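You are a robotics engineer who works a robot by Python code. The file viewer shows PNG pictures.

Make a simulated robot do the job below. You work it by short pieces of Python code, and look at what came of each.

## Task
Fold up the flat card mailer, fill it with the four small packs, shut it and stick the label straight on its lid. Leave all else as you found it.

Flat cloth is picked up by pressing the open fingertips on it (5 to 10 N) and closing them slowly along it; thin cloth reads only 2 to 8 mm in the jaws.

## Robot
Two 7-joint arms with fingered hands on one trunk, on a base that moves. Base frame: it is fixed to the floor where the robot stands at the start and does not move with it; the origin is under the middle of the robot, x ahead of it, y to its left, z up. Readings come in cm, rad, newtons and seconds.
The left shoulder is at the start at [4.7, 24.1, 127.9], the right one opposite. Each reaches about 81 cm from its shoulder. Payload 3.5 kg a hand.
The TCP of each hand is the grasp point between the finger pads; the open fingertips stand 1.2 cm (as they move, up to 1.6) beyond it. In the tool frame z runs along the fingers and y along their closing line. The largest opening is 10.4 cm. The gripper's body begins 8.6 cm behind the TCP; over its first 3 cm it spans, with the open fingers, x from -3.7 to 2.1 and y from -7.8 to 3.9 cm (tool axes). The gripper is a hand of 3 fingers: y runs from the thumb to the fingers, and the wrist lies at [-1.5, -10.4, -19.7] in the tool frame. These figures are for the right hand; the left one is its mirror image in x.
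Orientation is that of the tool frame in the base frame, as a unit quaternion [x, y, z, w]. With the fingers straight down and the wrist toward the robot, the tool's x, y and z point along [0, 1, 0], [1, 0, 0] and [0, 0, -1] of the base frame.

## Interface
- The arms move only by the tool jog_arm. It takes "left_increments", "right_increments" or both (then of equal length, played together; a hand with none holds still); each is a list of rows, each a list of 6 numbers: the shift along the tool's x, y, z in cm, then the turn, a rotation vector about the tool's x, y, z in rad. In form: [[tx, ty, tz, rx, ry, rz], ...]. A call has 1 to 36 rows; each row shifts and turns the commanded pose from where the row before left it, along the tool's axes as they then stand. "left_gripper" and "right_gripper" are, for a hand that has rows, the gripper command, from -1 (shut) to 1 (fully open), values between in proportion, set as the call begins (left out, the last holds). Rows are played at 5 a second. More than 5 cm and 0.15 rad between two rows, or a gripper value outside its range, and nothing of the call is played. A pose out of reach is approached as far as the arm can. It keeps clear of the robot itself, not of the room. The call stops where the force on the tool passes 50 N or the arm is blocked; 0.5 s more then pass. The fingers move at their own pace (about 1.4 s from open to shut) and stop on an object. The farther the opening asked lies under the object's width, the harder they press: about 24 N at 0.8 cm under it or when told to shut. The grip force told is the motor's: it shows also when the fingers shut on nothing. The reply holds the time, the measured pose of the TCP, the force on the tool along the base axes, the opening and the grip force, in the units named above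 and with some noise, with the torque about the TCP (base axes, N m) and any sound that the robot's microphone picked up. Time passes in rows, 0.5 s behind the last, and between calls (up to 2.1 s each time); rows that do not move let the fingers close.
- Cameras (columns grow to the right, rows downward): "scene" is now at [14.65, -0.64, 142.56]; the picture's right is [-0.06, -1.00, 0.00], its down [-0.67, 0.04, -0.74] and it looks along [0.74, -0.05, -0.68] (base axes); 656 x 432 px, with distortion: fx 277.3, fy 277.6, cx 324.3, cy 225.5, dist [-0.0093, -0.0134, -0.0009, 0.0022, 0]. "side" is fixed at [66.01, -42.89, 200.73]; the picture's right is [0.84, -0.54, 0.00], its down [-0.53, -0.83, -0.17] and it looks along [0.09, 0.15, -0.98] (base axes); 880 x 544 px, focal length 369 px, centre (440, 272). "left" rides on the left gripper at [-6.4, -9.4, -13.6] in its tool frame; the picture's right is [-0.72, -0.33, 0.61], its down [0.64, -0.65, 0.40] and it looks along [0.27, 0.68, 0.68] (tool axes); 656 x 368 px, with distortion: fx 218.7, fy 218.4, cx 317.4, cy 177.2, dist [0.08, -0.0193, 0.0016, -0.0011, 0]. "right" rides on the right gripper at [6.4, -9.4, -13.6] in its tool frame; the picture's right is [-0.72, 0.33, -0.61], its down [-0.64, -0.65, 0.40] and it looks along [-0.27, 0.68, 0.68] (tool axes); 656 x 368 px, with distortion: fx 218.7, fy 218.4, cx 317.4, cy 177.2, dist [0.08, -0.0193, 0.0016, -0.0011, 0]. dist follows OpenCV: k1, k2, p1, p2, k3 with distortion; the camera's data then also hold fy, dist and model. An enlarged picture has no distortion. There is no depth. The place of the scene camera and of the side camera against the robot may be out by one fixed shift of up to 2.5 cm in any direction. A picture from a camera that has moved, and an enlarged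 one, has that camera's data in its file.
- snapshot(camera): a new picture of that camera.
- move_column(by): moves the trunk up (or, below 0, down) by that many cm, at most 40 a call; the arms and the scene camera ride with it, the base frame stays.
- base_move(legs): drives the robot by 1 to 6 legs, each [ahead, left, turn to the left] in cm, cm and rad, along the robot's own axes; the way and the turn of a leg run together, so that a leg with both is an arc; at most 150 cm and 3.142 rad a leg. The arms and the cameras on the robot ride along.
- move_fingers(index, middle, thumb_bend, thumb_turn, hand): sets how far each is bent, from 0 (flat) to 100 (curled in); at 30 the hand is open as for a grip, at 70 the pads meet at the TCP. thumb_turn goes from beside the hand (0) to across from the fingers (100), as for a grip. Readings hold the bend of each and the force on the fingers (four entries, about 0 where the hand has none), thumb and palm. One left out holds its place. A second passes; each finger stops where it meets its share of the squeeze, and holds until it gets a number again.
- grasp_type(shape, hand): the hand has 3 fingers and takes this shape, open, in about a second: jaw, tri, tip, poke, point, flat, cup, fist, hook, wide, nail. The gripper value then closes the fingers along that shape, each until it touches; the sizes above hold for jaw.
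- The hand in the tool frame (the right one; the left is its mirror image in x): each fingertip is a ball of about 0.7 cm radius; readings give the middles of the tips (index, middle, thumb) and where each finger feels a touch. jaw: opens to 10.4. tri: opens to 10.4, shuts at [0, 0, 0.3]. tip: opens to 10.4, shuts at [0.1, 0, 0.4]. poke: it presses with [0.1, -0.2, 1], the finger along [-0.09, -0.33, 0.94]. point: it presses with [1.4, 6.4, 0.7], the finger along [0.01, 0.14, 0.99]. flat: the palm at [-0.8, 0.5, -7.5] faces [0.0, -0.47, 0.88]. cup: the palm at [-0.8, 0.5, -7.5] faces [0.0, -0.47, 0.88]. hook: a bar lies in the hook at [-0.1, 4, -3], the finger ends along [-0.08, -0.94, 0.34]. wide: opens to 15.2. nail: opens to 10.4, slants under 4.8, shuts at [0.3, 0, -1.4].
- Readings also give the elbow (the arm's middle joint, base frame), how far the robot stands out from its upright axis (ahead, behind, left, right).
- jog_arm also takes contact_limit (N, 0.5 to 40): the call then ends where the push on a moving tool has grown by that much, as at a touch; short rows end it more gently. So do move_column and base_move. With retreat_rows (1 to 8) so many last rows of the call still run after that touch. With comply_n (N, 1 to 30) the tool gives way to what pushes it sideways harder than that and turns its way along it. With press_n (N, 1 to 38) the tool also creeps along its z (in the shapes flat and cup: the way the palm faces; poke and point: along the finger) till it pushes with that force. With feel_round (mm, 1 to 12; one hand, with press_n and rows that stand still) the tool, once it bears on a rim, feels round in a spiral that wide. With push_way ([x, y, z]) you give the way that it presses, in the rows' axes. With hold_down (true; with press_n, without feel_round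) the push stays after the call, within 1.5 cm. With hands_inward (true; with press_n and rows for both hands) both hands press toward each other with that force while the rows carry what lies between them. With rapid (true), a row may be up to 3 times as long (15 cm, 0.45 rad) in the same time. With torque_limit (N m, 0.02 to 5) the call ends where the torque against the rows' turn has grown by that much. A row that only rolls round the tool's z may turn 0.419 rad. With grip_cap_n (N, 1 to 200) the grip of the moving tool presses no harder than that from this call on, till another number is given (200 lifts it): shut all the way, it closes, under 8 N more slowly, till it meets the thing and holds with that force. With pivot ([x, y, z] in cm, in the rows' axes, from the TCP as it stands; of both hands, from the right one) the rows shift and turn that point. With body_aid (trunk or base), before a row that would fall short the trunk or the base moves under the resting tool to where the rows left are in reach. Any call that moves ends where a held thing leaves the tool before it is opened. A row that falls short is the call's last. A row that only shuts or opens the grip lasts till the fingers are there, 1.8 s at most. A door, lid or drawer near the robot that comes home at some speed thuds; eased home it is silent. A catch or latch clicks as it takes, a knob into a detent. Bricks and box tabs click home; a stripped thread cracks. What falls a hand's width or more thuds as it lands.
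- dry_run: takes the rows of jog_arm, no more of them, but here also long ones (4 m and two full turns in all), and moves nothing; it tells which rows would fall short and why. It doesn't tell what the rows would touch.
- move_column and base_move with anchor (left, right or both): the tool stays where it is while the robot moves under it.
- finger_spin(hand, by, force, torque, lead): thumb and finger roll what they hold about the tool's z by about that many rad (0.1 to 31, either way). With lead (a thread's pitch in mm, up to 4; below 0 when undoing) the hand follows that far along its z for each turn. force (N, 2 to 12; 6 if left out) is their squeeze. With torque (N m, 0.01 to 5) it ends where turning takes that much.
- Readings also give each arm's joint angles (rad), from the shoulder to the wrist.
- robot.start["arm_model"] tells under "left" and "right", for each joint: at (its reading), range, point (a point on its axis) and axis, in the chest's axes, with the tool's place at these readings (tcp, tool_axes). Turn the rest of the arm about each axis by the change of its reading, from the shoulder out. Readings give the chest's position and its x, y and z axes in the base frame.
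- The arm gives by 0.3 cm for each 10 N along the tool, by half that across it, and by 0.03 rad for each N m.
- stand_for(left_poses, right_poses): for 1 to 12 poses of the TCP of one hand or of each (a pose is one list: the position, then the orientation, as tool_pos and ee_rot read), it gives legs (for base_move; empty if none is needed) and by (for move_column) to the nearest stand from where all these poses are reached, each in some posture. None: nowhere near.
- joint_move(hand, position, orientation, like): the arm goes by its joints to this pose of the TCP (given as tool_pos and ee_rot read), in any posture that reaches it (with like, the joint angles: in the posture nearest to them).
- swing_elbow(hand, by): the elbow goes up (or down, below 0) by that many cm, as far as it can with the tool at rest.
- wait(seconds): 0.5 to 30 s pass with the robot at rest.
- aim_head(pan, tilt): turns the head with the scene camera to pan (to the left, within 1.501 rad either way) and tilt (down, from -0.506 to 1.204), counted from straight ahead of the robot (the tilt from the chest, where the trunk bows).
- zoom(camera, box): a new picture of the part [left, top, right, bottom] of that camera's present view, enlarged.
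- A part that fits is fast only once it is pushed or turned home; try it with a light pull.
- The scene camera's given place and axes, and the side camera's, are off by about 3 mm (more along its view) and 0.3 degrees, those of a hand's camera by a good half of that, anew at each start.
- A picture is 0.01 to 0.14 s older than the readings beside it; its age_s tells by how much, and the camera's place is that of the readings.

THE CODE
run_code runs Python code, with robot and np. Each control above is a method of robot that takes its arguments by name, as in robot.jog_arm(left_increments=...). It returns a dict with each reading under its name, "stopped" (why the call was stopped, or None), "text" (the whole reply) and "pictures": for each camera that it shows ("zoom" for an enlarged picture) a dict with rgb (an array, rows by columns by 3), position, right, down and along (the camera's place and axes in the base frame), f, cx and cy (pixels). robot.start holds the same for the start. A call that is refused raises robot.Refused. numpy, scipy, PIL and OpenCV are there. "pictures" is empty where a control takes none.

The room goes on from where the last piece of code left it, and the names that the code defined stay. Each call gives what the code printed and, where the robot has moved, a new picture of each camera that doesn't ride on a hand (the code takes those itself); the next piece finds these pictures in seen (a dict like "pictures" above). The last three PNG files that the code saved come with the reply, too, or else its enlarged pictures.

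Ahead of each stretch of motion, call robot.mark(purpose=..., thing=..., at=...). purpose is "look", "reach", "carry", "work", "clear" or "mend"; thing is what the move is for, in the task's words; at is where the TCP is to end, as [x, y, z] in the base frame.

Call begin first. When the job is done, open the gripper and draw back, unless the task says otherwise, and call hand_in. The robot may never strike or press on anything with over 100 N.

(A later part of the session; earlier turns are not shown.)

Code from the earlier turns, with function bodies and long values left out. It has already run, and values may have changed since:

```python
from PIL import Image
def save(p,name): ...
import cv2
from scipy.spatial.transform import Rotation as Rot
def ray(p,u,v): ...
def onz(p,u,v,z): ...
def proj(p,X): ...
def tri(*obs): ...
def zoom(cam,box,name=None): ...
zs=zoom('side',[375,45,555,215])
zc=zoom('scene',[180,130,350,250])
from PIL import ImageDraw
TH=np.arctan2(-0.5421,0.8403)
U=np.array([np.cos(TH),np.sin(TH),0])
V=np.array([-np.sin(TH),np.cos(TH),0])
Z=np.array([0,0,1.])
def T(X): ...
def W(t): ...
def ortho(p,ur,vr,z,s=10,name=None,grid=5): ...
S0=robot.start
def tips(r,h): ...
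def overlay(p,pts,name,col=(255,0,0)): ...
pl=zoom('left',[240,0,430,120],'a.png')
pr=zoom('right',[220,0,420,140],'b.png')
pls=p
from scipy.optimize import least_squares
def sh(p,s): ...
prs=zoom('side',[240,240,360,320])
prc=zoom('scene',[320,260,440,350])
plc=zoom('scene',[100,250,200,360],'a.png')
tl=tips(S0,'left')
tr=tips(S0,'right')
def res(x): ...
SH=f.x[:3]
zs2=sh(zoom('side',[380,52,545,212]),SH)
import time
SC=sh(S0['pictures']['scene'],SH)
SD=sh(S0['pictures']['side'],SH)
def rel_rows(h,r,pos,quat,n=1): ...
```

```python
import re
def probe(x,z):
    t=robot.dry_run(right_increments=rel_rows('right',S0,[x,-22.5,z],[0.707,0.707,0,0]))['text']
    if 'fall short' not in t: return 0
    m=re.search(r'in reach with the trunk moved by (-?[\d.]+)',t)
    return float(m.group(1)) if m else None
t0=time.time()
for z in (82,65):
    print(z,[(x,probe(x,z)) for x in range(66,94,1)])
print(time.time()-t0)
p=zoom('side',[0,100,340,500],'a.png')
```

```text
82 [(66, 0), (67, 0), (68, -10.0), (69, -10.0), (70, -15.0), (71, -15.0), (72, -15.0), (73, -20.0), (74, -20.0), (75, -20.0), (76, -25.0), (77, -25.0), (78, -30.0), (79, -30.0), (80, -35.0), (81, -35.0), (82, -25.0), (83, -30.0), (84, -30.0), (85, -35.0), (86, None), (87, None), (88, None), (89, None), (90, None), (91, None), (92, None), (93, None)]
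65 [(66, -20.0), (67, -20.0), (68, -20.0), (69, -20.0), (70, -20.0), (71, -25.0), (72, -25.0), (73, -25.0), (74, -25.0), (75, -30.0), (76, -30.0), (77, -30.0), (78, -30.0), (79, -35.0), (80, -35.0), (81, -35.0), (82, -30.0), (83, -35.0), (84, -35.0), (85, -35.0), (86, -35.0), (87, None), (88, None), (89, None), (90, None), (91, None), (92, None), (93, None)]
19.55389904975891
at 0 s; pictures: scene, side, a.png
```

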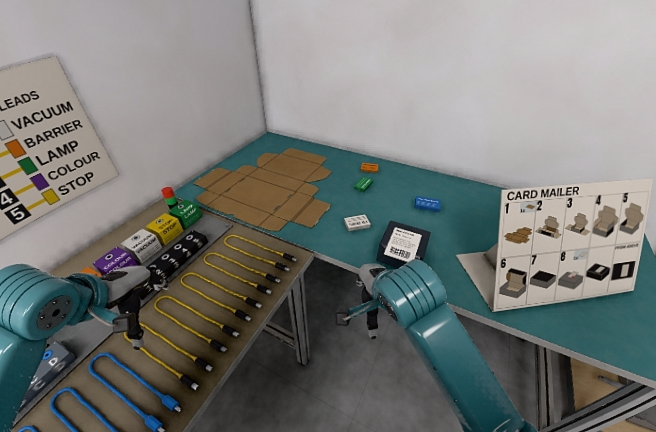

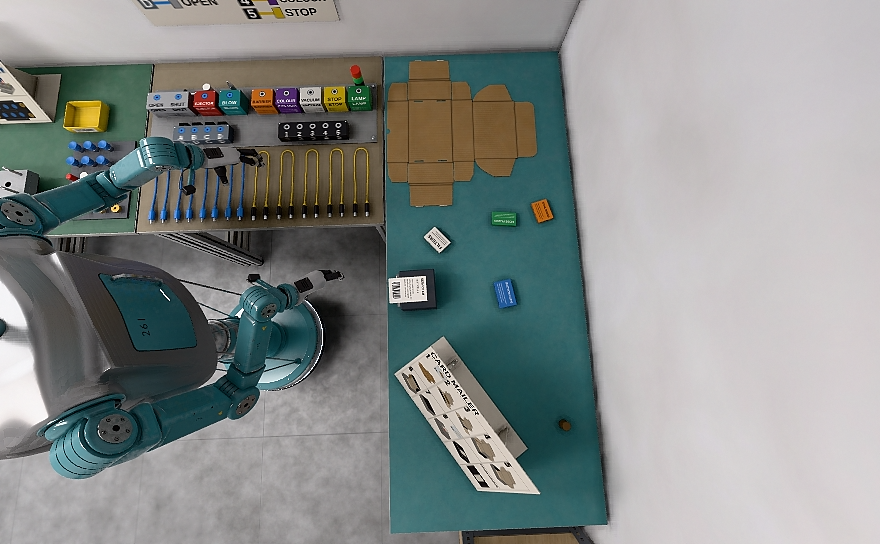

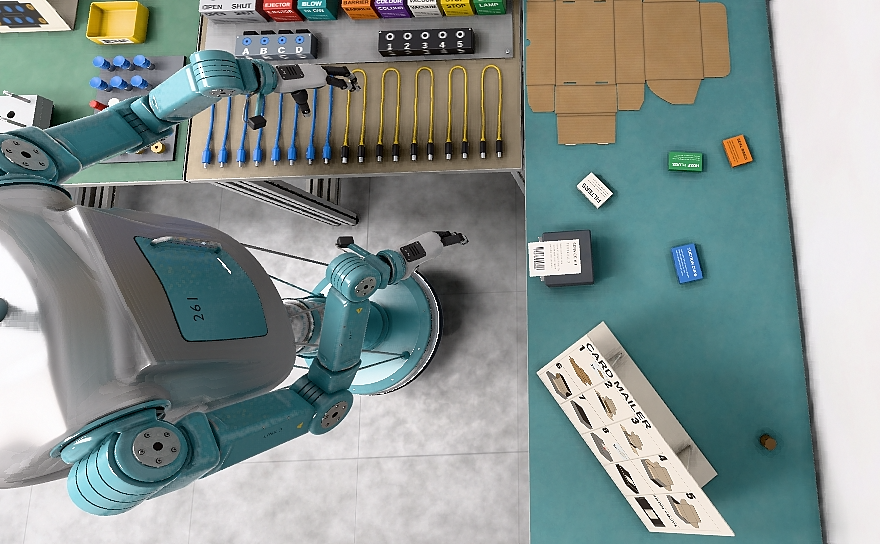

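```python
def ony(p,u,v,y):
    o,d=ray(p,u,v); return o+d*(y-o[1])/d[1]
for n,uv in dict(panel_low=(179,318),panel_top=(115,312),bottom=(212,322),joint=(222,335),rodfoot=(297,362)).items(): print(n,ony(SD,*uv,0.2))
print('rod foot',onz(SD,297,362,25), 'base rim',onz(SD,322,345,12))
zA=sh(zoom('scene',[330,150,460,280]),SH); zB=sh(zoom('side',[375,190,575,330]),SH)
P={'label far L':((327,260),(249,334)),'label far R':((417,286),(254,431)),'label near L':((290,349),(104,344)),
'disp far L':((311,237),(281,307)),'disp far R':((448,276),(289,460)),
'white a':((156,228),(284,143)),'white b':((227,217),(345,204)),'white c':((245,248),(302,244)),'white d':((168,260),(242,181)),
'green a':((222,89),(601,88)),'green b':((254,96),(599,138)),'green c':((222,131),(505,134)),'green d':((189,122),(507,83)),
'orange a':((217,43),(715,35)),'orange b':((272,48),(746,108)),'orange c':((269,70),(688,127)),'orange d':((212,64),(659,54)),
'blue a':((399,154),(577,346)),'blue b':((481,168),(602,445)),'blue c':((480,198),(538,460)),'blue d':((395,183),(514,360))}
M={}
for k,(a,b) in P.items():
    X,e=tri((zA,*a),(zB,*b)); M[k]=T(X); print(k,T(X),np.array(e))
print('board top left',T(tri((SC,503,189),(SD,431,346))[0]),'board bottom left',T(tri((SC,494,311),(SD,395,373))[0]),'top right',T(tri((SC,652,179),(SD,540,493))[0]))
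print('lamp top',T(tri((SC,167,190),(SD,355,69))[0]))
```

```text
panel_low [10.74  0.2  99.16]
panel_top [ 11.17   0.2  119.68]
bottom [ 9.96  0.2  83.26]
joint [ 2.74  0.2  66.73]
rodfoot [-32.13   0.2  -83.53]
rod foot [  5.98 -16.18  25.  ] base rim [ 15.93 -13.74  12.  ]
label far L [75.42 19.49 87.01] [0.1 0.1]
label far R [75.87 11.77 87.13] [0.04 0.04]
label near L [63.89 18.64 87.25] [0.09 0.09]
disp far L [77.97 21.75 86.72] [0.08 0.08]
disp far R [78.64  9.66 86.88] [0.11 0.11]
white a [78.12 37.04 81.25] [0.15 0.15]
white b [83.34 31.65 81.07] [0.18 0.18]
white c [79.65 28.16 81.26] [0.13 0.13]
white d [74.51 33.83 81.2 ] [0. 0.]
green a [105.69  41.94  80.66] [0.38 0.38]
green b [105.21  37.48  81.22] [0.16 0.16]
green c [97.18 38.02 80.9 ] [0.08 0.08]
green d [97.54 42.5  80.54] [0.33 0.33]
orange a [115.93  46.96  80.36] [0.33 0.33]
orange b [118.3   40.29  80.31] [0.34 0.34]
orange c [113.2   38.66  80.22] [0.28 0.28]
orange d [110.96  45.37  80.26] [0.22 0.22]
blue a [102.79  19.43  80.79] [0.16 0.16]
blue b [104.58  11.06  80.8 ] [0.21 0.21]
blue c [99.22  9.92 80.83] [0.1 0.1]
blue d [97.46 18.32 80.8 ] [0.09 0.09]
board top left [ 77.56  -1.39 106.33] board bottom left [ 65.63 -10.39  80.3 ] top right [103.36 -35.24 105.45]
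lamp top [52.02 87.65 91.49]
at 0 s; pictures: 102_zoom.png, 103_zoom.png
```

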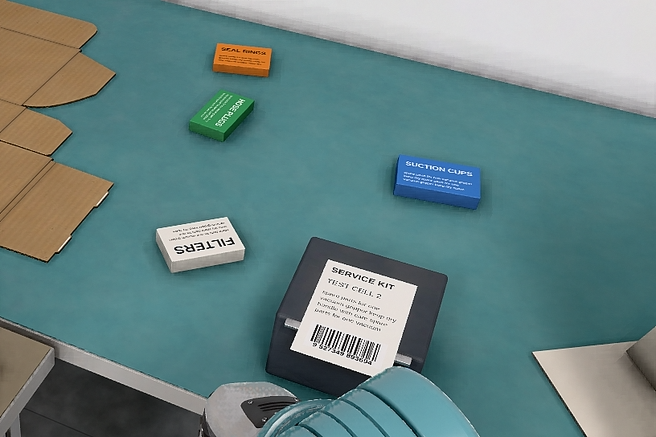

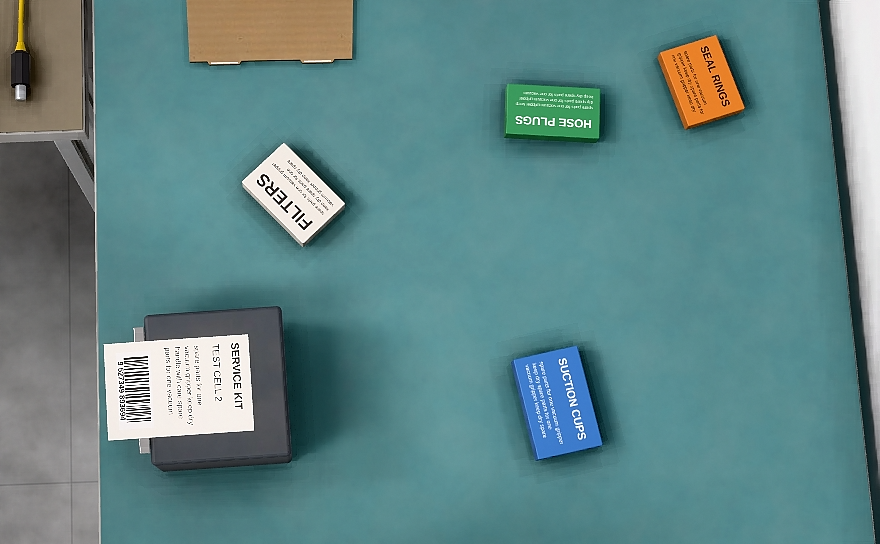

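```python
ST={'r':S0}
def upd(r):
    ST['r']=r; return r
def brief(r,hs=('left','right')):
    print('t',r.get('time_s'),'stopped',r.get('stopped'))
    for h in hs:
        if h+'_tool_pos' not in r: continue
        print(h,'T',T(r[h+'_tool_pos']),'F',T(r[h+'_wrist_force']),'w',r[h+'_gripper_width'],'g',r[h+'_grasp_force'],'ff',r[h+'_finger forces'],'elbow',T(r[h+'_elbow']),'q',r[h+'_joint angles'])
def leg_to(r,uv,head_deg):
    x,y,th=r['robot x, y, heading']; P=W([uv[0],uv[1],0])[:2]-np.array([x,y]); c,s=np.cos(th),np.sin(th)
    d=np.array([c*P[0]+s*P[1],-s*P[0]+c*P[1]]); t=np.radians(head_deg)+TH-th
    A=np.array([[np.sin(t)/t,-(1-np.cos(t))/t],[(1-np.cos(t))/t,np.sin(t)/t]]) if abs(t)>1e-4 else np.eye(2)
    a=np.linalg.solve(A,d); return [float(a[0]),float(a[1]),float(t)]
leg=leg_to(S0,(40,17),54); print(leg)
robot.mark(purpose='reach',thing='card mailer',at=list(W([76,48,92])))
r=upd(robot.base_move(legs=[leg])); print(r['text'])
x,y,th=r['robot x, y, heading']; print(T([x,y,0]),np.degrees(th-TH)); brief(r)
```

```text
[40.577847593145336, -15.315765951986155, 0.3715360491840308]
time_s: 3.0
left_tool_pos: [73.0, 36.56, 95.96]
left_ee_rot: [0.564, 0.826, 0.0, 0.0]
left_wrist_force: [0.1, 0.3, 0.3]
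left_torque: [-0.01, 0.02, 0.02]
left_gripper_width: 10.37
left_grasp_force: 0.1
left_shape: jaw
left_bend: [30.0, 30.0, 30.0, 97.0]
left_finger forces: [0.0, 0.1, 0.0, 0.0, 0.1, 0.1]
left_fingertips: [[-0.63, 5.72, 0.26], [1.11, 5.88, 0.37], [0.01, -5.95, 0.22]]
left_joint angles: [0.192, 0.614, -0.099, 2.161, 0.463, -1.506, 0.4]
left_elbow: [37.56, 34.9, 103.62]
right_tool_pos: [89.39, -0.96, 91.71]
right_ee_rot: [0.564, 0.826, 0.0, 0.0]
right_wrist_force: [-0.9, 1.0, 0.3]
right_torque: [-0.01, 0.0, -0.02]
right_gripper_width: 10.36
right_grasp_force: 0.0
right_shape: jaw
right_bend: [30.0, 30.0, 30.0, 97.0]
right_finger forces: [0.1, 0.1, 0.0, 0.0, 0.0, 0.1]
right_fingertips: [[0.6, 5.79, 0.28], [-1.03, 5.92, 0.35], [-0.04, -5.91, 0.25]]
right_joint angles: [0.312, 0.098, -0.492, 1.97, -0.108, -1.566, 0.489]
right_elbow: [65.29, -26.34, 99.03]
trunk travel left (down, up): [-37.5, 37.9]
robot x, y, heading: [42.74, -7.52, 0.373]
stands out: [53.6, 24.0, 48.5, 32.0]
chest position: [45.17, -6.63, 128.06]
chest axes: [[0.9288, 0.3626, -0.0757], [-0.3637, 0.9315, 0.0001], [0.0705, 0.0274, 0.9971]]
head pan, tilt: [-0.063, 0.742]
[39.99 16.85  0.  ] 54.198469762195934
t 3.0 stopped None
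left T [41.52 70.3  95.96] F [-0.08  0.31  0.3 ] w 10.37 g 0.1 ff [0.0, 0.1, 0.0, 0.0, 0.1, 0.1] elbow [ 12.64  49.69 103.62] q [0.192, 0.614, -0.099, 2.161, 0.463, -1.506, 0.4]
right T [75.64 47.65 91.71] F [-1.3   0.35  0.3 ] w 10.36 g 0.0 ff [0.1, 0.1, 0.0, 0.0, 0.0, 0.1] elbow [69.14 13.26 99.03] q [0.312, 0.098, -0.492, 1.97, -0.108, -1.566, 0.489]
at 3 s; pictures: scene, side
```

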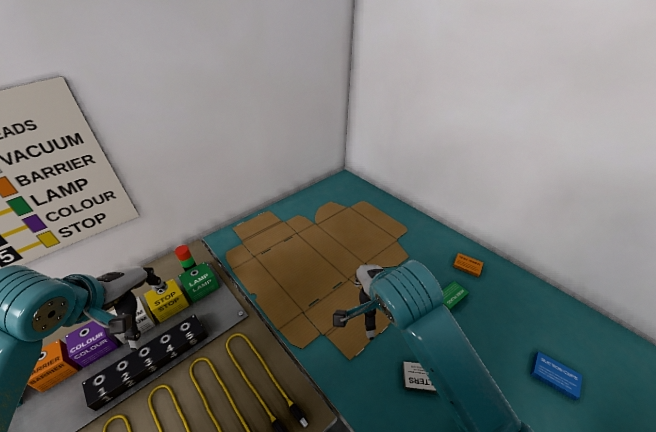

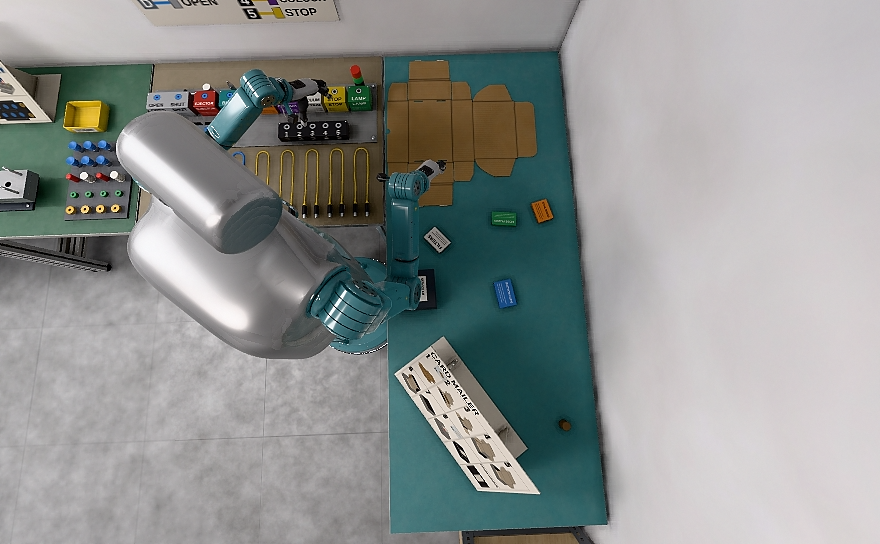

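```python
def snap(cam,name=None):
    p=robot.snapshot(camera=cam)['pictures'][cam]
    if name: save(p,name)
    return p
pL1=snap('left','a.png'); pR1=snap('right','b.png')
pC1=zoom('scene',[215,190,425,365],'c.png')
```

```text
at 3 s; pictures: a.png, b.png, c.png
```

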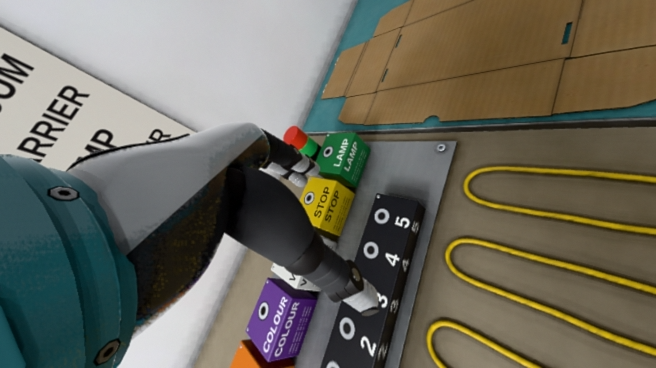

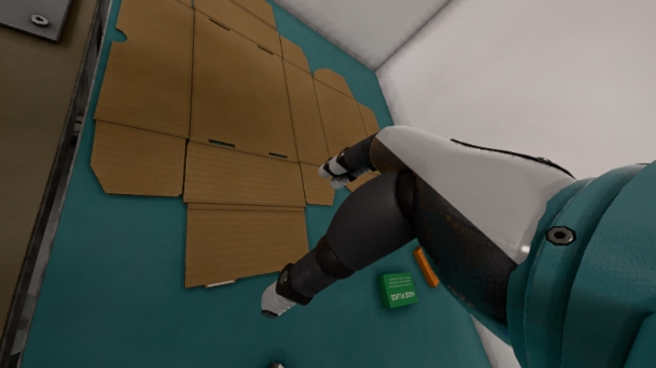

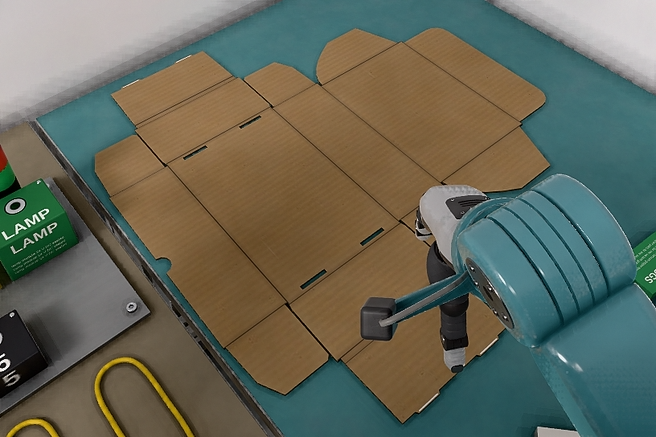

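```python
zR=zoom('right',[40,0,400,300]); zL=zoom('left',[300,0,656,200])
I1=ortho(zR,(56,96),(42,94),80.1,s=18,name='a.png',grid=2)
I2=ortho(zL,(56,96),(42,94),80.1,s=18,name='b.png',grid=2)
I3=ortho(sh(pC1,SH),(56,96),(42,94),80.1,s=18,name='c.png',grid=2)
```

```text
at 3 s; pictures: a.png, b.png, c.png
```

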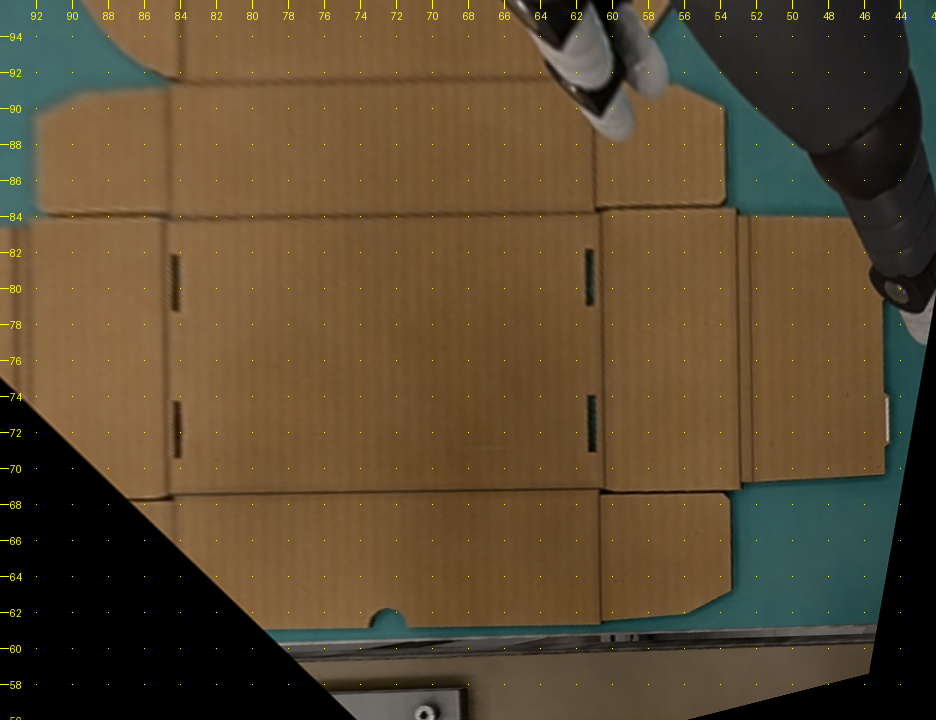

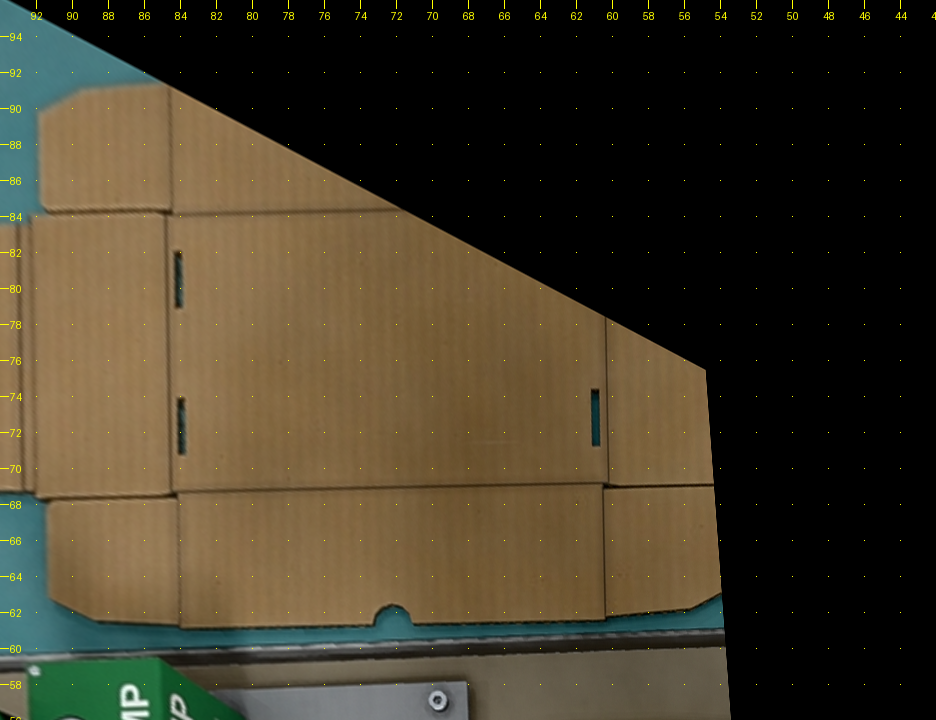

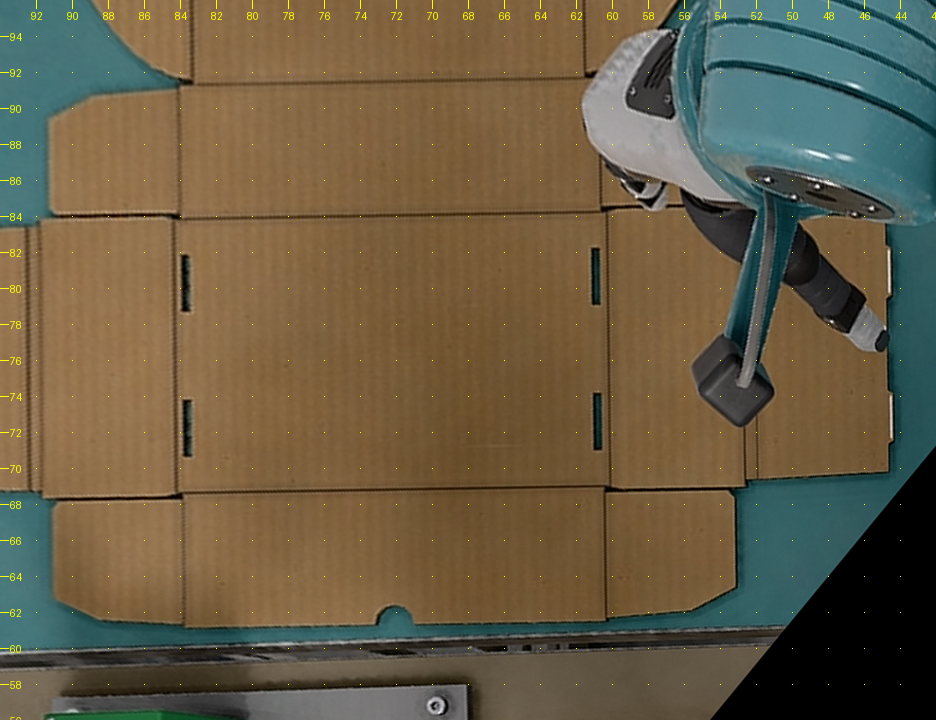

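```python
views=[('side',sh(zs2,-SH)),('scene',zc),('scene',pC1),('left',pl),('right',pr),('left',zL),('right',zR)]
def og(p,cu,cv_,z,half,s=20):
    us=cu+np.arange(half*s,-half*s-1,-1)/s; vs=cv_+np.arange(half*s,-half*s-1,-1)/s
    uu,vv=np.meshgrid(us,vs,indexing='ij'); P=uu[...,None]*U+vv[...,None]*V+z*Z
    px=proj(p,P.reshape(-1,3)).reshape(*uu.shape,2).astype(np.float32)
    h,w=p['rgb'].shape[:2]
    if px.min()<0 or px[...,0].max()>w-1 or px[...,1].max()>h-1: return None
    g=cv2.remap(np.asarray(p['rgb']).astype(np.uint8),px[...,0],px[...,1],cv2.INTER_CUBIC)[...,0].astype(np.float32)
    return cv2.GaussianBlur(g,(0,0),2)
feats=[(72.4,61.3),(80.6,61.5),(72,84.4),(80.2,84.5),(68.8,60.7),(84.3,60.9),(68.3,84.6),(83.9,85),(62,72.7),(68.9,53.2),(84.3,53.2),(69.8,45),(84,45.2),(91.8,61.8),(91.4,84.6),(61.4,60.7),(61,84.4),(106.8,62.5),(106.4,84.3),(68.3,92.3),(83.7,92.6),(68.7,100.6),(82.8,100.8),(104,55.8),(103.3,91.1),(113,63.7),(112.8,83.5),(90,54),(63.2,53.5)]
OB=[]
for fi,(fu,fv) in enumerate(feats):
    t=og(zs2,fu,fv,80.1,2)
    if t is None: continue
    for vi,(c,p) in enumerate(views):
        q=sh(p,SH) if c in('side','scene') else p
        g=og(q,fu,fv,80.1,3)
        if g is None: continue
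        m=cv2.matchTemplate(g,t,cv2.TM_CCOEFF_NORMED); _,mx,_,(x,y)=cv2.minMaxLoc(m)
        if mx<0.7 or x in(0,40) or y in(0,40): continue
        X=W([fu-(y-20)/20,fv-(x-20)/20,80.1]); OB.append((fi,vi,proj(q,X)[0],mx))
print(len(OB))
CN=['side','scene','left','right']
def corr_cam(p,c,par):
    q=dict(p); R=np.stack([p['right'],p['down'],p['along']],1).astype(float)
    i=CN.index(c); e=par[3+6*i:9+6*i]
    R2=R@Rot.from_rotvec(e[3:]).as_matrix()
    q['position']=np.array(p['position'])+R@e[:3]+(par[:3] if i<2 else 0)
    q['right'],q['down'],q['along']=R2.T
    return q
extra=[('side',pls,(346,402),tl[2]),('side',pls,(594,272),tl[0]),('scene',prc,(295,366),tr[2]),('side',prs,(718,262),tr[1]),('scene',plc,(280,372),tl[2]),('scene',pC1,(454,359),tips(r,'right')[2])]
def res(x):
    par=x[:27]; z=x[27]; P=x[28:].reshape(-1,2); o=[]
    qs=[corr_cam(p,c,par) for c,p in views]
    for fi,vi,uv,mx in OB:
        a,d=ray(qs[vi],*uv); X=W([P[fi,0],P[fi,1],z]); o+=list(np.cross(X-a,d)/0.07)
    for c,p,uv,X in extra:
        a,d=ray(corr_cam(p,c,par),*uv); o+=list(np.cross(X-a,d)/0.2)
    o+=list(par[:3]/1.5)
    for i in range(4):
        k=1 if i<2 else 0.55
        o+=list(par[3+6*i:6+6*i]/(k*np.array([.2,.2,.35])))+list(par[6+6*i:9+6*i]/(k*0.004))
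    o+=list((P-np.array(feats)).ravel()/3)
    return np.array(o)
x0=np.r_[SH,np.zeros(24),80.1,np.ravel(feats)]
f=least_squares(res,x0,loss='soft_l1',x_scale='jac'); PAR=f.x[:27].copy()
print(PAR[:3]); 
with np.printoptions(precision=4): print(PAR[3:].reshape(4,6))
print('z',f.x[27],'rms',np.sqrt(np.mean(f.fun[:3*len(OB)]**2))*0.07); FP=f.x[28:].reshape(-1,2); print(np.c_[feats,FP-np.array(feats)])
print(f.fun[3*len(OB):3*len(OB)+18].reshape(-1,3)*0.2)
```

```text
119
[ 1.14  0.46 -0.69]
[[ 0.0617 -0.1042  0.6468 -0.0011  0.0004  0.0016]
 [ 0.0169 -0.0572 -0.154   0.0037 -0.0016 -0.0038]
 [-0.0216  0.3035 -0.0435  0.0018 -0.0031  0.0005]
 [ 0.0391 -0.041  -0.1291 -0.0007 -0.0036 -0.0057]]
z 80.2364572080123 rms 0.027934222099275336
[[ 72.4   61.3   -0.15  -0.37]
 [ 80.6   61.5   -0.22  -0.38]
 [ 72.    84.4   -0.13  -0.56]
 [ 80.2   84.5   -0.19  -0.58]
 [ 68.8   60.7   -0.13  -0.33]
 [ 84.3   60.9   -0.27  -0.37]
 [ 68.3   84.6   -0.07  -0.56]
 [ 83.9   85.    -0.22  -0.61]
 [ 62.    72.7   -0.07  -0.46]
 [ 68.9   53.2   -0.14  -0.3 ]
 [ 84.3   53.2   -0.23  -0.33]
 [ 69.8   45.    -0.07  -0.22]
 [ 84.    45.2   -0.23  -0.24]
 [ 91.8   61.8   -0.3   -0.42]
 [ 91.4   84.6   -0.29  -0.62]
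 [ 61.4   60.7   -0.11  -0.34]
 [ 61.    84.4   -0.03  -0.57]
 [106.8   62.5   -0.42  -0.45]
 [106.4   84.3   -0.43  -0.61]
 [ 68.3   92.3   -0.08  -0.6 ]
 [ 83.7   92.6   -0.2   -0.67]
 [ 68.7  100.6   -0.05  -0.69]
 [ 82.8  100.8   -0.11  -0.72]
 [104.    55.8   -0.4   -0.37]
 [103.3   91.1   -0.37  -0.68]
 [113.    63.7   -0.46  -0.44]
 [112.8   83.5   -0.48  -0.58]
 [ 90.    54.    -0.27  -0.35]
 [ 63.2   53.5   -0.08  -0.29]]
[[-0.16 -0.    0.04]
 [-0.04 -0.25 -0.17]
 [-0.06  0.37 -0.11]
 [-0.15  0.02  0.03]
 [ 0.13  0.02  0.08]
 [-0.01 -0.07 -0.  ]]
at 3 s; pictures: none, as the robot has not moved
```

```python
def cz(cam,box,name=None): return corr_cam(zoom(cam,box,name),cam,PAR)
def cs(cam,name=None): return corr_cam(snap(cam,name),cam,PAR)
BOX=dict(u=76.15,v=72.45,a=np.radians(1.1))
def BR(b=None):
    b=b or BOX; return Rot.from_euler('z',TH+b['a'])
def B2W(p,b=None):
    b=b or BOX; return W([b['u'],b['v'],80.0])+BR(b).apply(np.array(p,float))
def W2B(p,b=None):
    b=b or BOX; return BR(b).inv().apply(np.array(p,float)-W([b['u'],b['v'],80.0]))
def orthoB(p,xr,yr,z,s=15,name=None,grid=2,b=None):
    xs=np.arange(xr[1],xr[0],-1/s); ys=np.arange(yr[1],yr[0],-1/s)
    xx,yy=np.meshgrid(xs,ys,indexing='ij'); P=B2W(np.stack([xx,yy,0*xx+z],-1).reshape(-1,3),b)
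    px=proj(p,P).reshape(*xx.shape,2).astype(np.float32)
    im=cv2.remap(np.asarray(p['rgb']).astype(np.uint8),px[...,0],px[...,1],cv2.INTER_CUBIC)
    I=Image.fromarray(im); d=ImageDraw.Draw(I)
    if grid:
        for x in np.arange(np.ceil(xr[0]/grid)*grid,xr[1],grid):
            d.text((2,(xr[1]-x)*s-5),'%g'%x,fill=(255,255,0))
            for y in np.arange(np.ceil(yr[0]/grid)*grid,yr[1],grid): d.point([(yr[1]-y)*s,(xr[1]-x)*s],fill=(255,255,0))
        for y in np.arange(np.ceil(yr[0]/grid)*grid,yr[1],grid): d.text(((yr[1]-y)*s-5,2),'%g'%y,fill=(255,255,0))
    if name: I.save(name)
    return im,xs,ys
q=corr_cam(views[0][1],'side',PAR)
im,xs,ys=orthoB(q,(-18,40),(-30,30),0.25,s=30,grid=0)
from scipy.signal import find_peaks
def prof_x(y0,y1):
    m=(ys>y0)&(ys<y1); g=im[:,m,0].mean(1).astype(float); gb=cv2.GaussianBlur(g[:,None],(0,0),10)[:,0]
    pk,_=find_peaks(gb-g,height=8,distance=8); s=(im[:,m,0].mean(1)-im[:,m,2].mean(1)); e=np.where(np.diff(np.sign(s-15)))[0]
    return xs[pk],'edges',xs[e]
def prof_y(x0,x1):
    m=(xs>x0)&(xs<x1); g=im[m,:,0].mean(0).astype(float); gb=cv2.GaussianBlur(g[:,None],(0,0),10)[:,0]
    pk,_=find_peaks(gb-g,height=8,distance=8); s=(im[m,:,0].mean(0)-im[m,:,2].mean(0)); e=np.where(np.diff(np.sign(s-15)))[0]
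    return ys[pk],'edges',ys[e]
for a in [(7,8),(-8,-7),(13,14),(-14,-13),(22,23),(-23,-22),(11.4,11.7)]: print('y',a,prof_x(*a))
for a in [(-1,1),(3.5,4.5),(-4.5,-3.5),(-11,-10),(10,11),(23,25),(32,33)]: print('x',a,prof_y(*a))
orthoB(q,(-18,40),(-30,30),0.25,s=16,name='a.png');
```

```text
y (7, 8) (array([ 37.13,  30.1 ,  15.13,   7.63,  -7.7 , -15.33, -15.8 , -16.2 , -16.77, -17.1 ]), 'edges', array([ 37.03, -15.17, -17.  ]))
y (-8, -7) (array([ 37.1 ,  30.1 ,  15.13,   7.63,  -7.67, -15.3 , -15.6 , -16.  , -16.57]), 'edges', array([ 37.03, -15.17, -16.73]))
y (13, 14) (array([ 28.73,  16.07,  14.9 ,   7.87,  -7.9 , -14.97, -15.93, -16.2 , -16.9 ]), 'edges', array([ 28.6 ,  16.47,  14.87,   7.93,   7.87,  -7.87,  -7.93, -14.83, -17.13]))
y (-14, -13) (array([ 28.77,  16.33,  16.03,  14.97,   7.87,  -7.93, -14.97, -15.5 , -15.87, -16.43]), 'edges', array([ 28.63,  16.3 ,  14.87,   7.93,   7.83,  -7.9 ,  -7.93, -14.87, -16.63]))
y (22, 23) (array([  7.43,  -7.43, -16.1 , -16.47, -17.07]), 'edges', array([  7.33,  -7.3 , -17.27]))
y (-23, -22) (array([  7.4 ,  -7.4 , -15.7 , -16.27, -16.6 ]), 'edges', array([  7.3 ,  -7.3 , -16.47]))
y (11.4, 11.7) (array([ 29.4 ,  15.23,   7.63,   5.53,   4.97,   2.53,  -2.57,  -5.53,  -7.67, -15.27, -15.63, -15.93, -16.2 , -16.9 ]), 'edges', array([ 29.3 ,  15.53,  15.17,   5.17,   2.67,   2.6 ,   2.53,  -2.53,  -5.47, -15.13, -17.1 ]))
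x (-1, 1) (array([ 27.7 ,  20.27,  19.57,  12.1 , -12.1 , -19.6 , -20.27, -27.67]), 'edges', array([ 27.6, -27.6]))
x (3.5, 4.5) (array([ 27.97,  27.53,  20.27,  19.53,  12.07,  11.57, -11.3 , -11.6 , -12.07, -19.6 , -20.27, -27.6 , -27.97, -28.43]), 'edges', array([ 27.8 ,  11.6 ,  11.23, -11.23, -11.63, -27.7 , -27.77, -27.9 ]))
x (-4.5, -3.5) (array([ 29.63,  28.  ,  27.6 ,  20.3 ,  19.6 ,  12.1 ,  11.57,  11.3 , -11.27, -11.53, -12.1 , -19.57, -20.3 , -27.93, -28.2 , -29.87]), 'edges', array([ 27.87,  11.63,  11.23, -11.23, -11.63, -27.73, -27.83, -27.87]))
x (-11, -10) (array([ 29.6 ,  19.17,  11.73, -11.77, -19.1 , -19.37, -29.73]), 'edges', array([ 19.03, -19.03]))
x (10, 11) (array([ 19.1 ,  11.67, -11.77, -19.1 ]), 'edges', array([ 19.  , -19.07]))
x (23, 25) (array([ 17.63,  10.93, -10.97, -17.67]), 'edges', array([ 17.57, -17.6 ]))
x (32, 33) (array([ 10.67, -10.6 , -10.87]), 'edges', array([ 10.5 , -10.53]))
at 3 s; pictures: a.png
```

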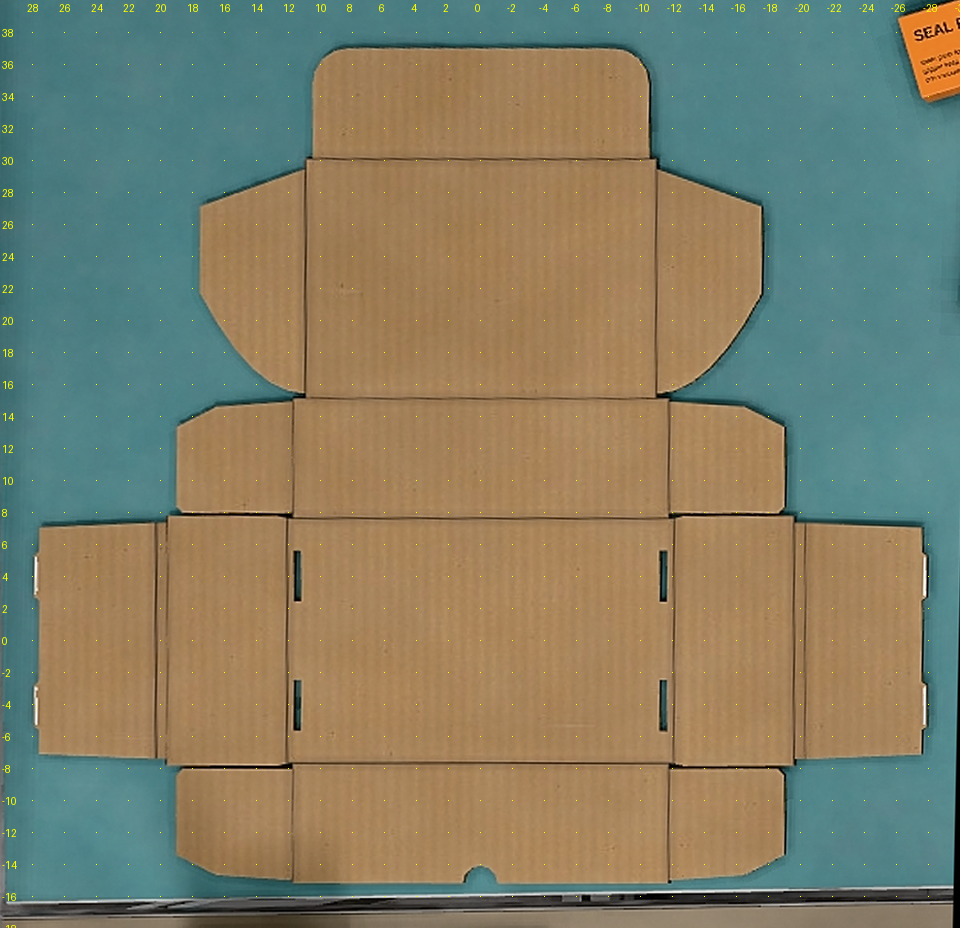

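```python
R_DOWN=Rot.from_matrix(np.array([[0,1,0],[1,0,0],[0,0,-1.]]).T)
def ori(yaw,pitch=0,roll=0,b=None):
    # yaw: direction of tool y from box X (deg); pitch>0: fingers point forward (toward +y); roll>0: fingers point toward tool +x
    return BR(b)*Rot.from_euler('z',yaw,degrees=True)*R_DOWN*Rot.from_euler('x',-pitch,degrees=True)*Rot.from_euler('y',roll,degrees=True)
def PB(p,yaw,pitch=0,roll=0,off=(0,0,0),b=None):
    R=ori(yaw,pitch,roll,b); return (B2W(p,b)-R.apply(np.array(off,float)),R)
def cur(h):
    r=ST['r']; return (np.array(r[h+'_tool_pos'],float),Rot.from_quat(r[h+'_ee_rot']))
def seglen(a,b,ds,da): return max(np.linalg.norm(b[0]-a[0])/ds,(a[1].inv()*b[1]).magnitude()/da)
def resample(start,wps,ds,da,n=None,smooth=False):
    ps=[start]+list(wps); L=np.array([max(seglen(a,b,ds,da),1e-6) for a,b in zip(ps[:-1],ps[1:])]); c=np.r_[0,np.cumsum(L)]
    n=n or max(1,int(np.ceil(c[-1]-1e-6))); out=[]
    for k in range(1,n+1):
        s=c[-1]*k/n; i=min(np.searchsorted(c,s-1e-9)-1,len(L)-1); i=max(i,0); t=(s-c[i])/L[i]; a,b=ps[i],ps[i+1]
        out.append((a[0]+t*(b[0]-a[0]),a[1]*Rot.from_rotvec(t*(a[1].inv()*b[1]).as_rotvec())))
    return out
def torows(start,poses):
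    rows=[];a=start
    for b in poses:
        rows.append([float(x) for x in list(a[1].inv().apply(b[0]-a[0]))+list((a[1].inv()*b[1]).as_rotvec())]); a=b
    return rows
def plan(left=None,right=None,ds=3.5,da=0.12,exact=False,start=None,pad=0):
    w={h:x for h,x in(('left',left),('right',right)) if x is not None}; st={h:(start or {}).get(h) or cur(h) for h in w}
    if exact: P=w
    else:
        n=max(len(resample(st[h],w[h],ds,da)) for h in w); P={h:resample(st[h],w[h],ds,da,n) for h in w}
    return {h+'_increments':torows(st[h],P[h])+[[0.]*6]*pad for h in w},P
def dry(**k):
    rows,P=plan(**k); t=robot.dry_run(**rows)['text']; print(len(list(rows.values())[0]),'rows:',t); return t
def go(left=None,right=None,ds=3.5,da=0.12,exact=False,start=None,pad=0,quiet=False,**kw):
    rows,P=plan(left,right,ds,da,exact,start,pad)
    r=upd(robot.jog_arm(**rows,**kw))
    if not quiet: bb(r)
    return r
def bb(r=None,hs=('left','right')):
    r=r or ST['r']; print('t',r.get('time_s'),'stopped:',r.get('stopped'))
    for l in r['text'].split('\n'):
        if not re.match(r'(left_|right_|time_s|trunk travel|robot x|stands out|chest |head pan)',l): print('  >>',l)
    for h in hs:
        print(' ',h[0].upper(),'B',W2B(r[h+'_tool_pos']),'F',BR().inv().apply(r[h+'_wrist_force']),'w',r[h+'_gripper_width'],'g',r[h+'_grasp_force'],'ff',r[h+'_finger forces'],'elbT',T(r[h+'_elbow']))
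def tipsB(h,r=None): return W2B(tips(r or ST['r'],h))
def mark(purpose,thing,pose): robot.mark(purpose=purpose,thing=thing,at=[float(x) for x in (pose[0] if isinstance(pose,tuple) else pose)])
hl=PB([-14,3,22],0,8); hr=PB([2.5,-5.5,22],90)
dry(left=[hl],right=[hr]); bb()
```

```text
8 rows: every row is in reach
left fingertips at the last pose, as now bent (base frame): [[97.4, 25.9, 102.6], [98.4, 27.3, 102.5], [87.8, 32.5, 101.0]]
right fingertips at the last pose, as now bent (base frame): [[105.0, 18.9, 101.8], [106.5, 18.1, 101.7], [99.4, 8.6, 101.9]]
t 3.0 stopped: None
  L B [-34.66  -1.49  15.96] F [-0.07  0.31  0.3 ] w 10.37 g 0.1 ff [0.0, 0.1, 0.0, 0.0, 0.1, 0.1] elbT [ 12.64  49.69 103.62]
  R B [ -0.99 -24.78  11.71] F [-1.29  0.38  0.3 ] w 10.36 g 0.0 ff [0.1, 0.1, 0.0, 0.0, 0.0, 0.1] elbT [69.14 13.26 99.03]
at 3 s; pictures: scene, side
```

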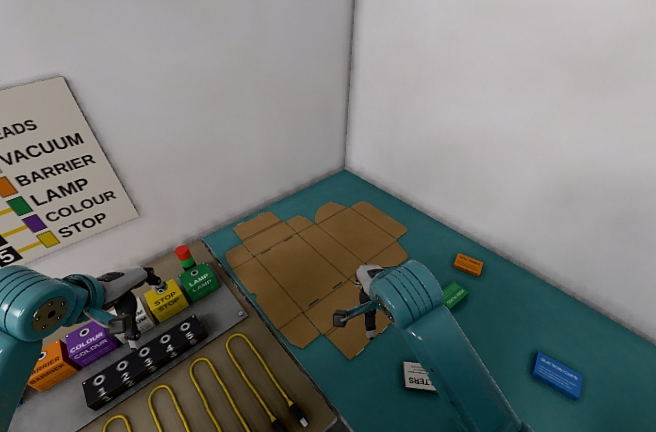

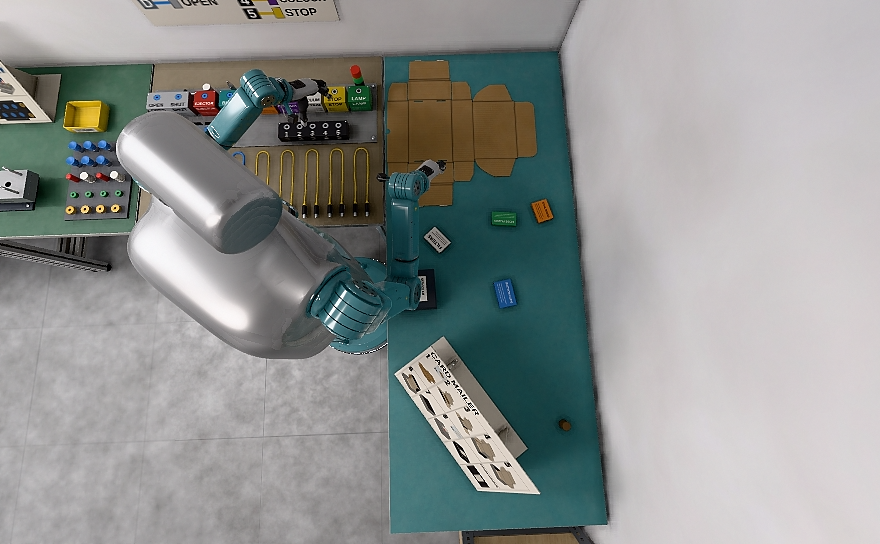

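```python
mark('reach','card mailer',B2W([2.5,-5.5,7]))
go(left=[hl],right=[hr],right_gripper=0.4)
r=upd(robot.move_column(by=-15)); print(r['text']); bb()
```

```text
t 5.1 stopped: None
  >> left joints allow a turn about the tool's z of: [0.698, -2.793]
  >> right joints allow a turn about the tool's z of: [1.396, -0.524]
  L B [-14.15   2.76  22.21] F [0.27 0.52 0.  ] w 10.37 g 0.1 ff [0.0, 0.0, 0.0, 0.0, 0.0, 0.0] elbT [ 28.51  59.31 111.02]
  R B [ 2.47 -5.5  22.  ] F [-0.4   0.46  0.2 ] w 7.49 g 0.0 ff [0.1, 0.1, 0.1, 0.0, 0.0, 0.1] elbT [ 77.46  29.49 115.39]
time_s: 7.5
left_tool_pos: [92.67, 29.51, 87.19]
left_ee_rot: [0.871, 0.486, 0.035, 0.062]
left_wrist_force: [-0.6, 0.9, 1.1]
left_torque: [-0.02, 0.01, -0.01]
left_gripper_width: 10.37
left_grasp_force: 0.0
left_shape: jaw
left_bend: [30.0, 30.0, 30.0, 97.0]
left_finger forces: [0.1, 0.0, 0.0, 0.0, 0.1, 0.1]
left_fingertips: [[-0.63, 5.72, 0.26], [1.11, 5.88, 0.37], [0.01, -5.95, 0.22]]
left_joint angles: [0.932, 0.463, -0.424, 1.56, 1.07, -1.351, -0.452]
left_elbow: [56.73, 37.04, 94.31]
right_tool_pos: [102.4, 13.72, 87.14]
right_ee_rot: [0.272, 0.962, 0.0, 0.0]
right_wrist_force: [-0.6, 0.1, 0.2]
right_torque: [0.04, 0.03, -0.01]
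right_gripper_width: 7.47
right_grasp_force: 0.0
right_shape: jaw
right_bend: [42.0, 42.0, 41.0, 99.0]
right_finger forces: [0.1, 0.0, 0.0, 0.0, 0.0, 0.1]
right_fingertips: [[0.6, 4.38, 0.43], [-1.18, 4.34, 0.37], [0.05, -4.37, 0.3]]
right_joint angles: [1.108, 0.03, -0.578, 1.302, 0.543, -1.412, -0.019]
right_elbow: [83.08, -16.82, 96.3]
trunk travel left (down, up): [-22.5, 52.9]
robot x, y, heading: [42.77, -7.52, 0.373]
stands out: [70.4, 24.0, 43.7, 30.5]
chest position: [49.09, -5.06, 113.04]
chest axes: [[0.9136, 0.3569, -0.1949], [-0.3638, 0.9315, 0.0], [0.1815, 0.0709, 0.9808]]
head pan, tilt: [-0.063, 0.742]
t 7.5 stopped: None
  L B [-14.22   2.86   7.19] F [-0.98  0.45  1.1 ] w 10.37 g 0.0 ff [0.1, 0.0, 0.0, 0.0, 0.1, 0.1] elbT [27.59 61.88 94.31]
  R B [ 2.36 -5.46  7.14] F [-0.56 -0.23  0.2 ] w 7.47 g 0.0 ff [0.1, 0.0, 0.0, 0.0, 0.0, 0.1] elbT [78.93 30.9  96.3 ]
at 8 s; pictures: scene, side
```

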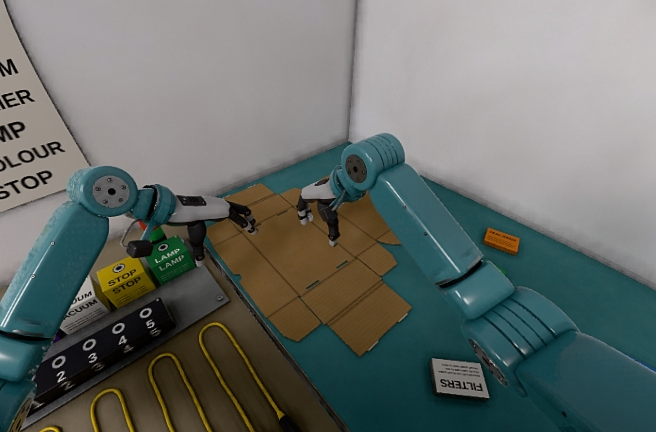

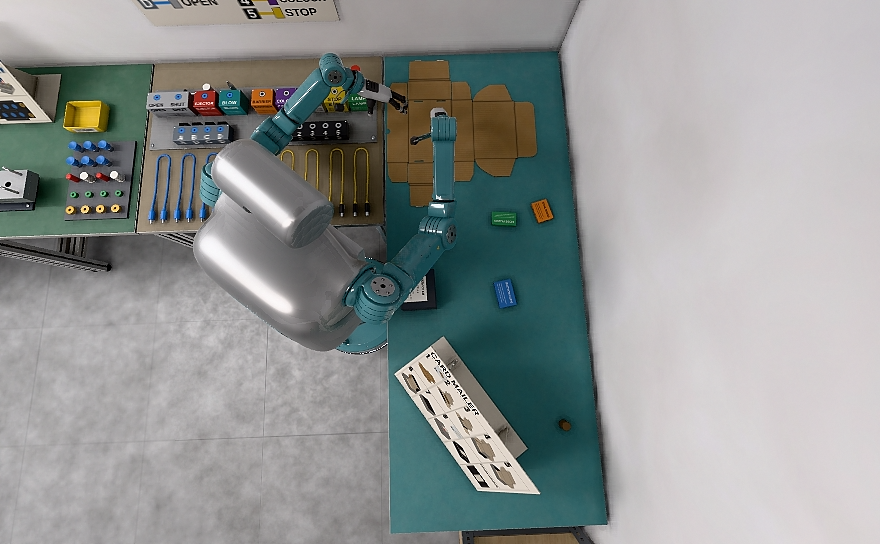

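```python
mark('reach','card mailer',B2W([-14,3,4]))
r=upd(robot.grasp_type(shape='nail',hand='left')); bb(); print(r['left_fingertips'],r['left_bend'])
r=upd(robot.swing_elbow(hand='left',by=8)); bb()
r=go(left=[PB([-14,3.5,3.5],0,8)],right=[PB([2.5,-5.5,2.0],90)],left_gripper=-0.2,ds=1.5)
print(r['left_fingertips'],r['left_bend'],tipsB('left'),tipsB('right'))
pa=cs('right','a.png'); pb=cs('left','b.png')
```

```text
t 8.4 stopped: None
  L B [-14.27   2.97   7.03] F [ 0.3  -0.87 -0.1 ] w 9.78 g 0.0 ff [0.0, 0.1, 0.0, 0.1, 0.1, 0.0] elbT [27.37 62.06 94.06]
  R B [ 2.41 -5.48  7.07] F [ 0.47  0.76 -0.5 ] w 7.47 g 0.2 ff [0.0, 0.0, 0.0, 0.0, 0.0, 0.0] elbT [78.93 30.9  96.3 ]
[[0.0, 5.79, 0.12], [0.93, -0.28, -4.57], [0.01, -5.95, 0.22]] [31.0, 92.0, 30.0, 97.0]
t 9.9 stopped: None
  L B [-14.11   2.81   7.22] F [ 0.35  0.57 -0.2 ] w 10.25 g 0.0 ff [0.0, 0.0, 0.0, 0.0, 0.0, 0.0] elbT [ 23.03  66.   102.18]
  R B [ 2.42 -5.5   7.09] F [-0.05  1.03  0.4 ] w 7.47 g 0.0 ff [0.0, 0.1, 0.1, 0.0, 0.0, 0.0] elbT [79.01 30.68 96.26]
t 11.2 stopped: None
  >> left joints allow a turn about the tool's z of: [1.222, -3.142]
  >> right joints allow a turn about the tool's z of: [1.571, -0.873]
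  L B [-14.07   3.52   3.29] F [ 0.19 -0.12 -0.4 ] w 4.72 g 0.0 ff [0.0, 0.0, 0.0, 0.0, 0.0, 0.0] elbT [ 23.41  65.48 100.33]
  R B [ 2.63 -5.44  2.05] F [-0.32 -0.43 -0.2 ] w 7.47 g 0.0 ff [0.0, 0.0, 0.0, 0.0, 0.0, 0.0] elbT [79.04 29.58 94.83]
[[-0.11, 3.05, -1.39], [0.96, -0.29, -4.67], [-0.13, -3.08, -1.25]] [61.0, 93.0, 39.0, 100.0] [[-11.25   3.41   5.1 ]
 [-15.02   4.49   7.87]
 [-17.29   3.39   4.09]] [[ 2.02 -1.06  1.61]
 [ 3.8  -1.1   1.67]
 [ 2.59 -9.81  1.76]]
at 11 s; pictures: scene, side, a.png, b.png
```

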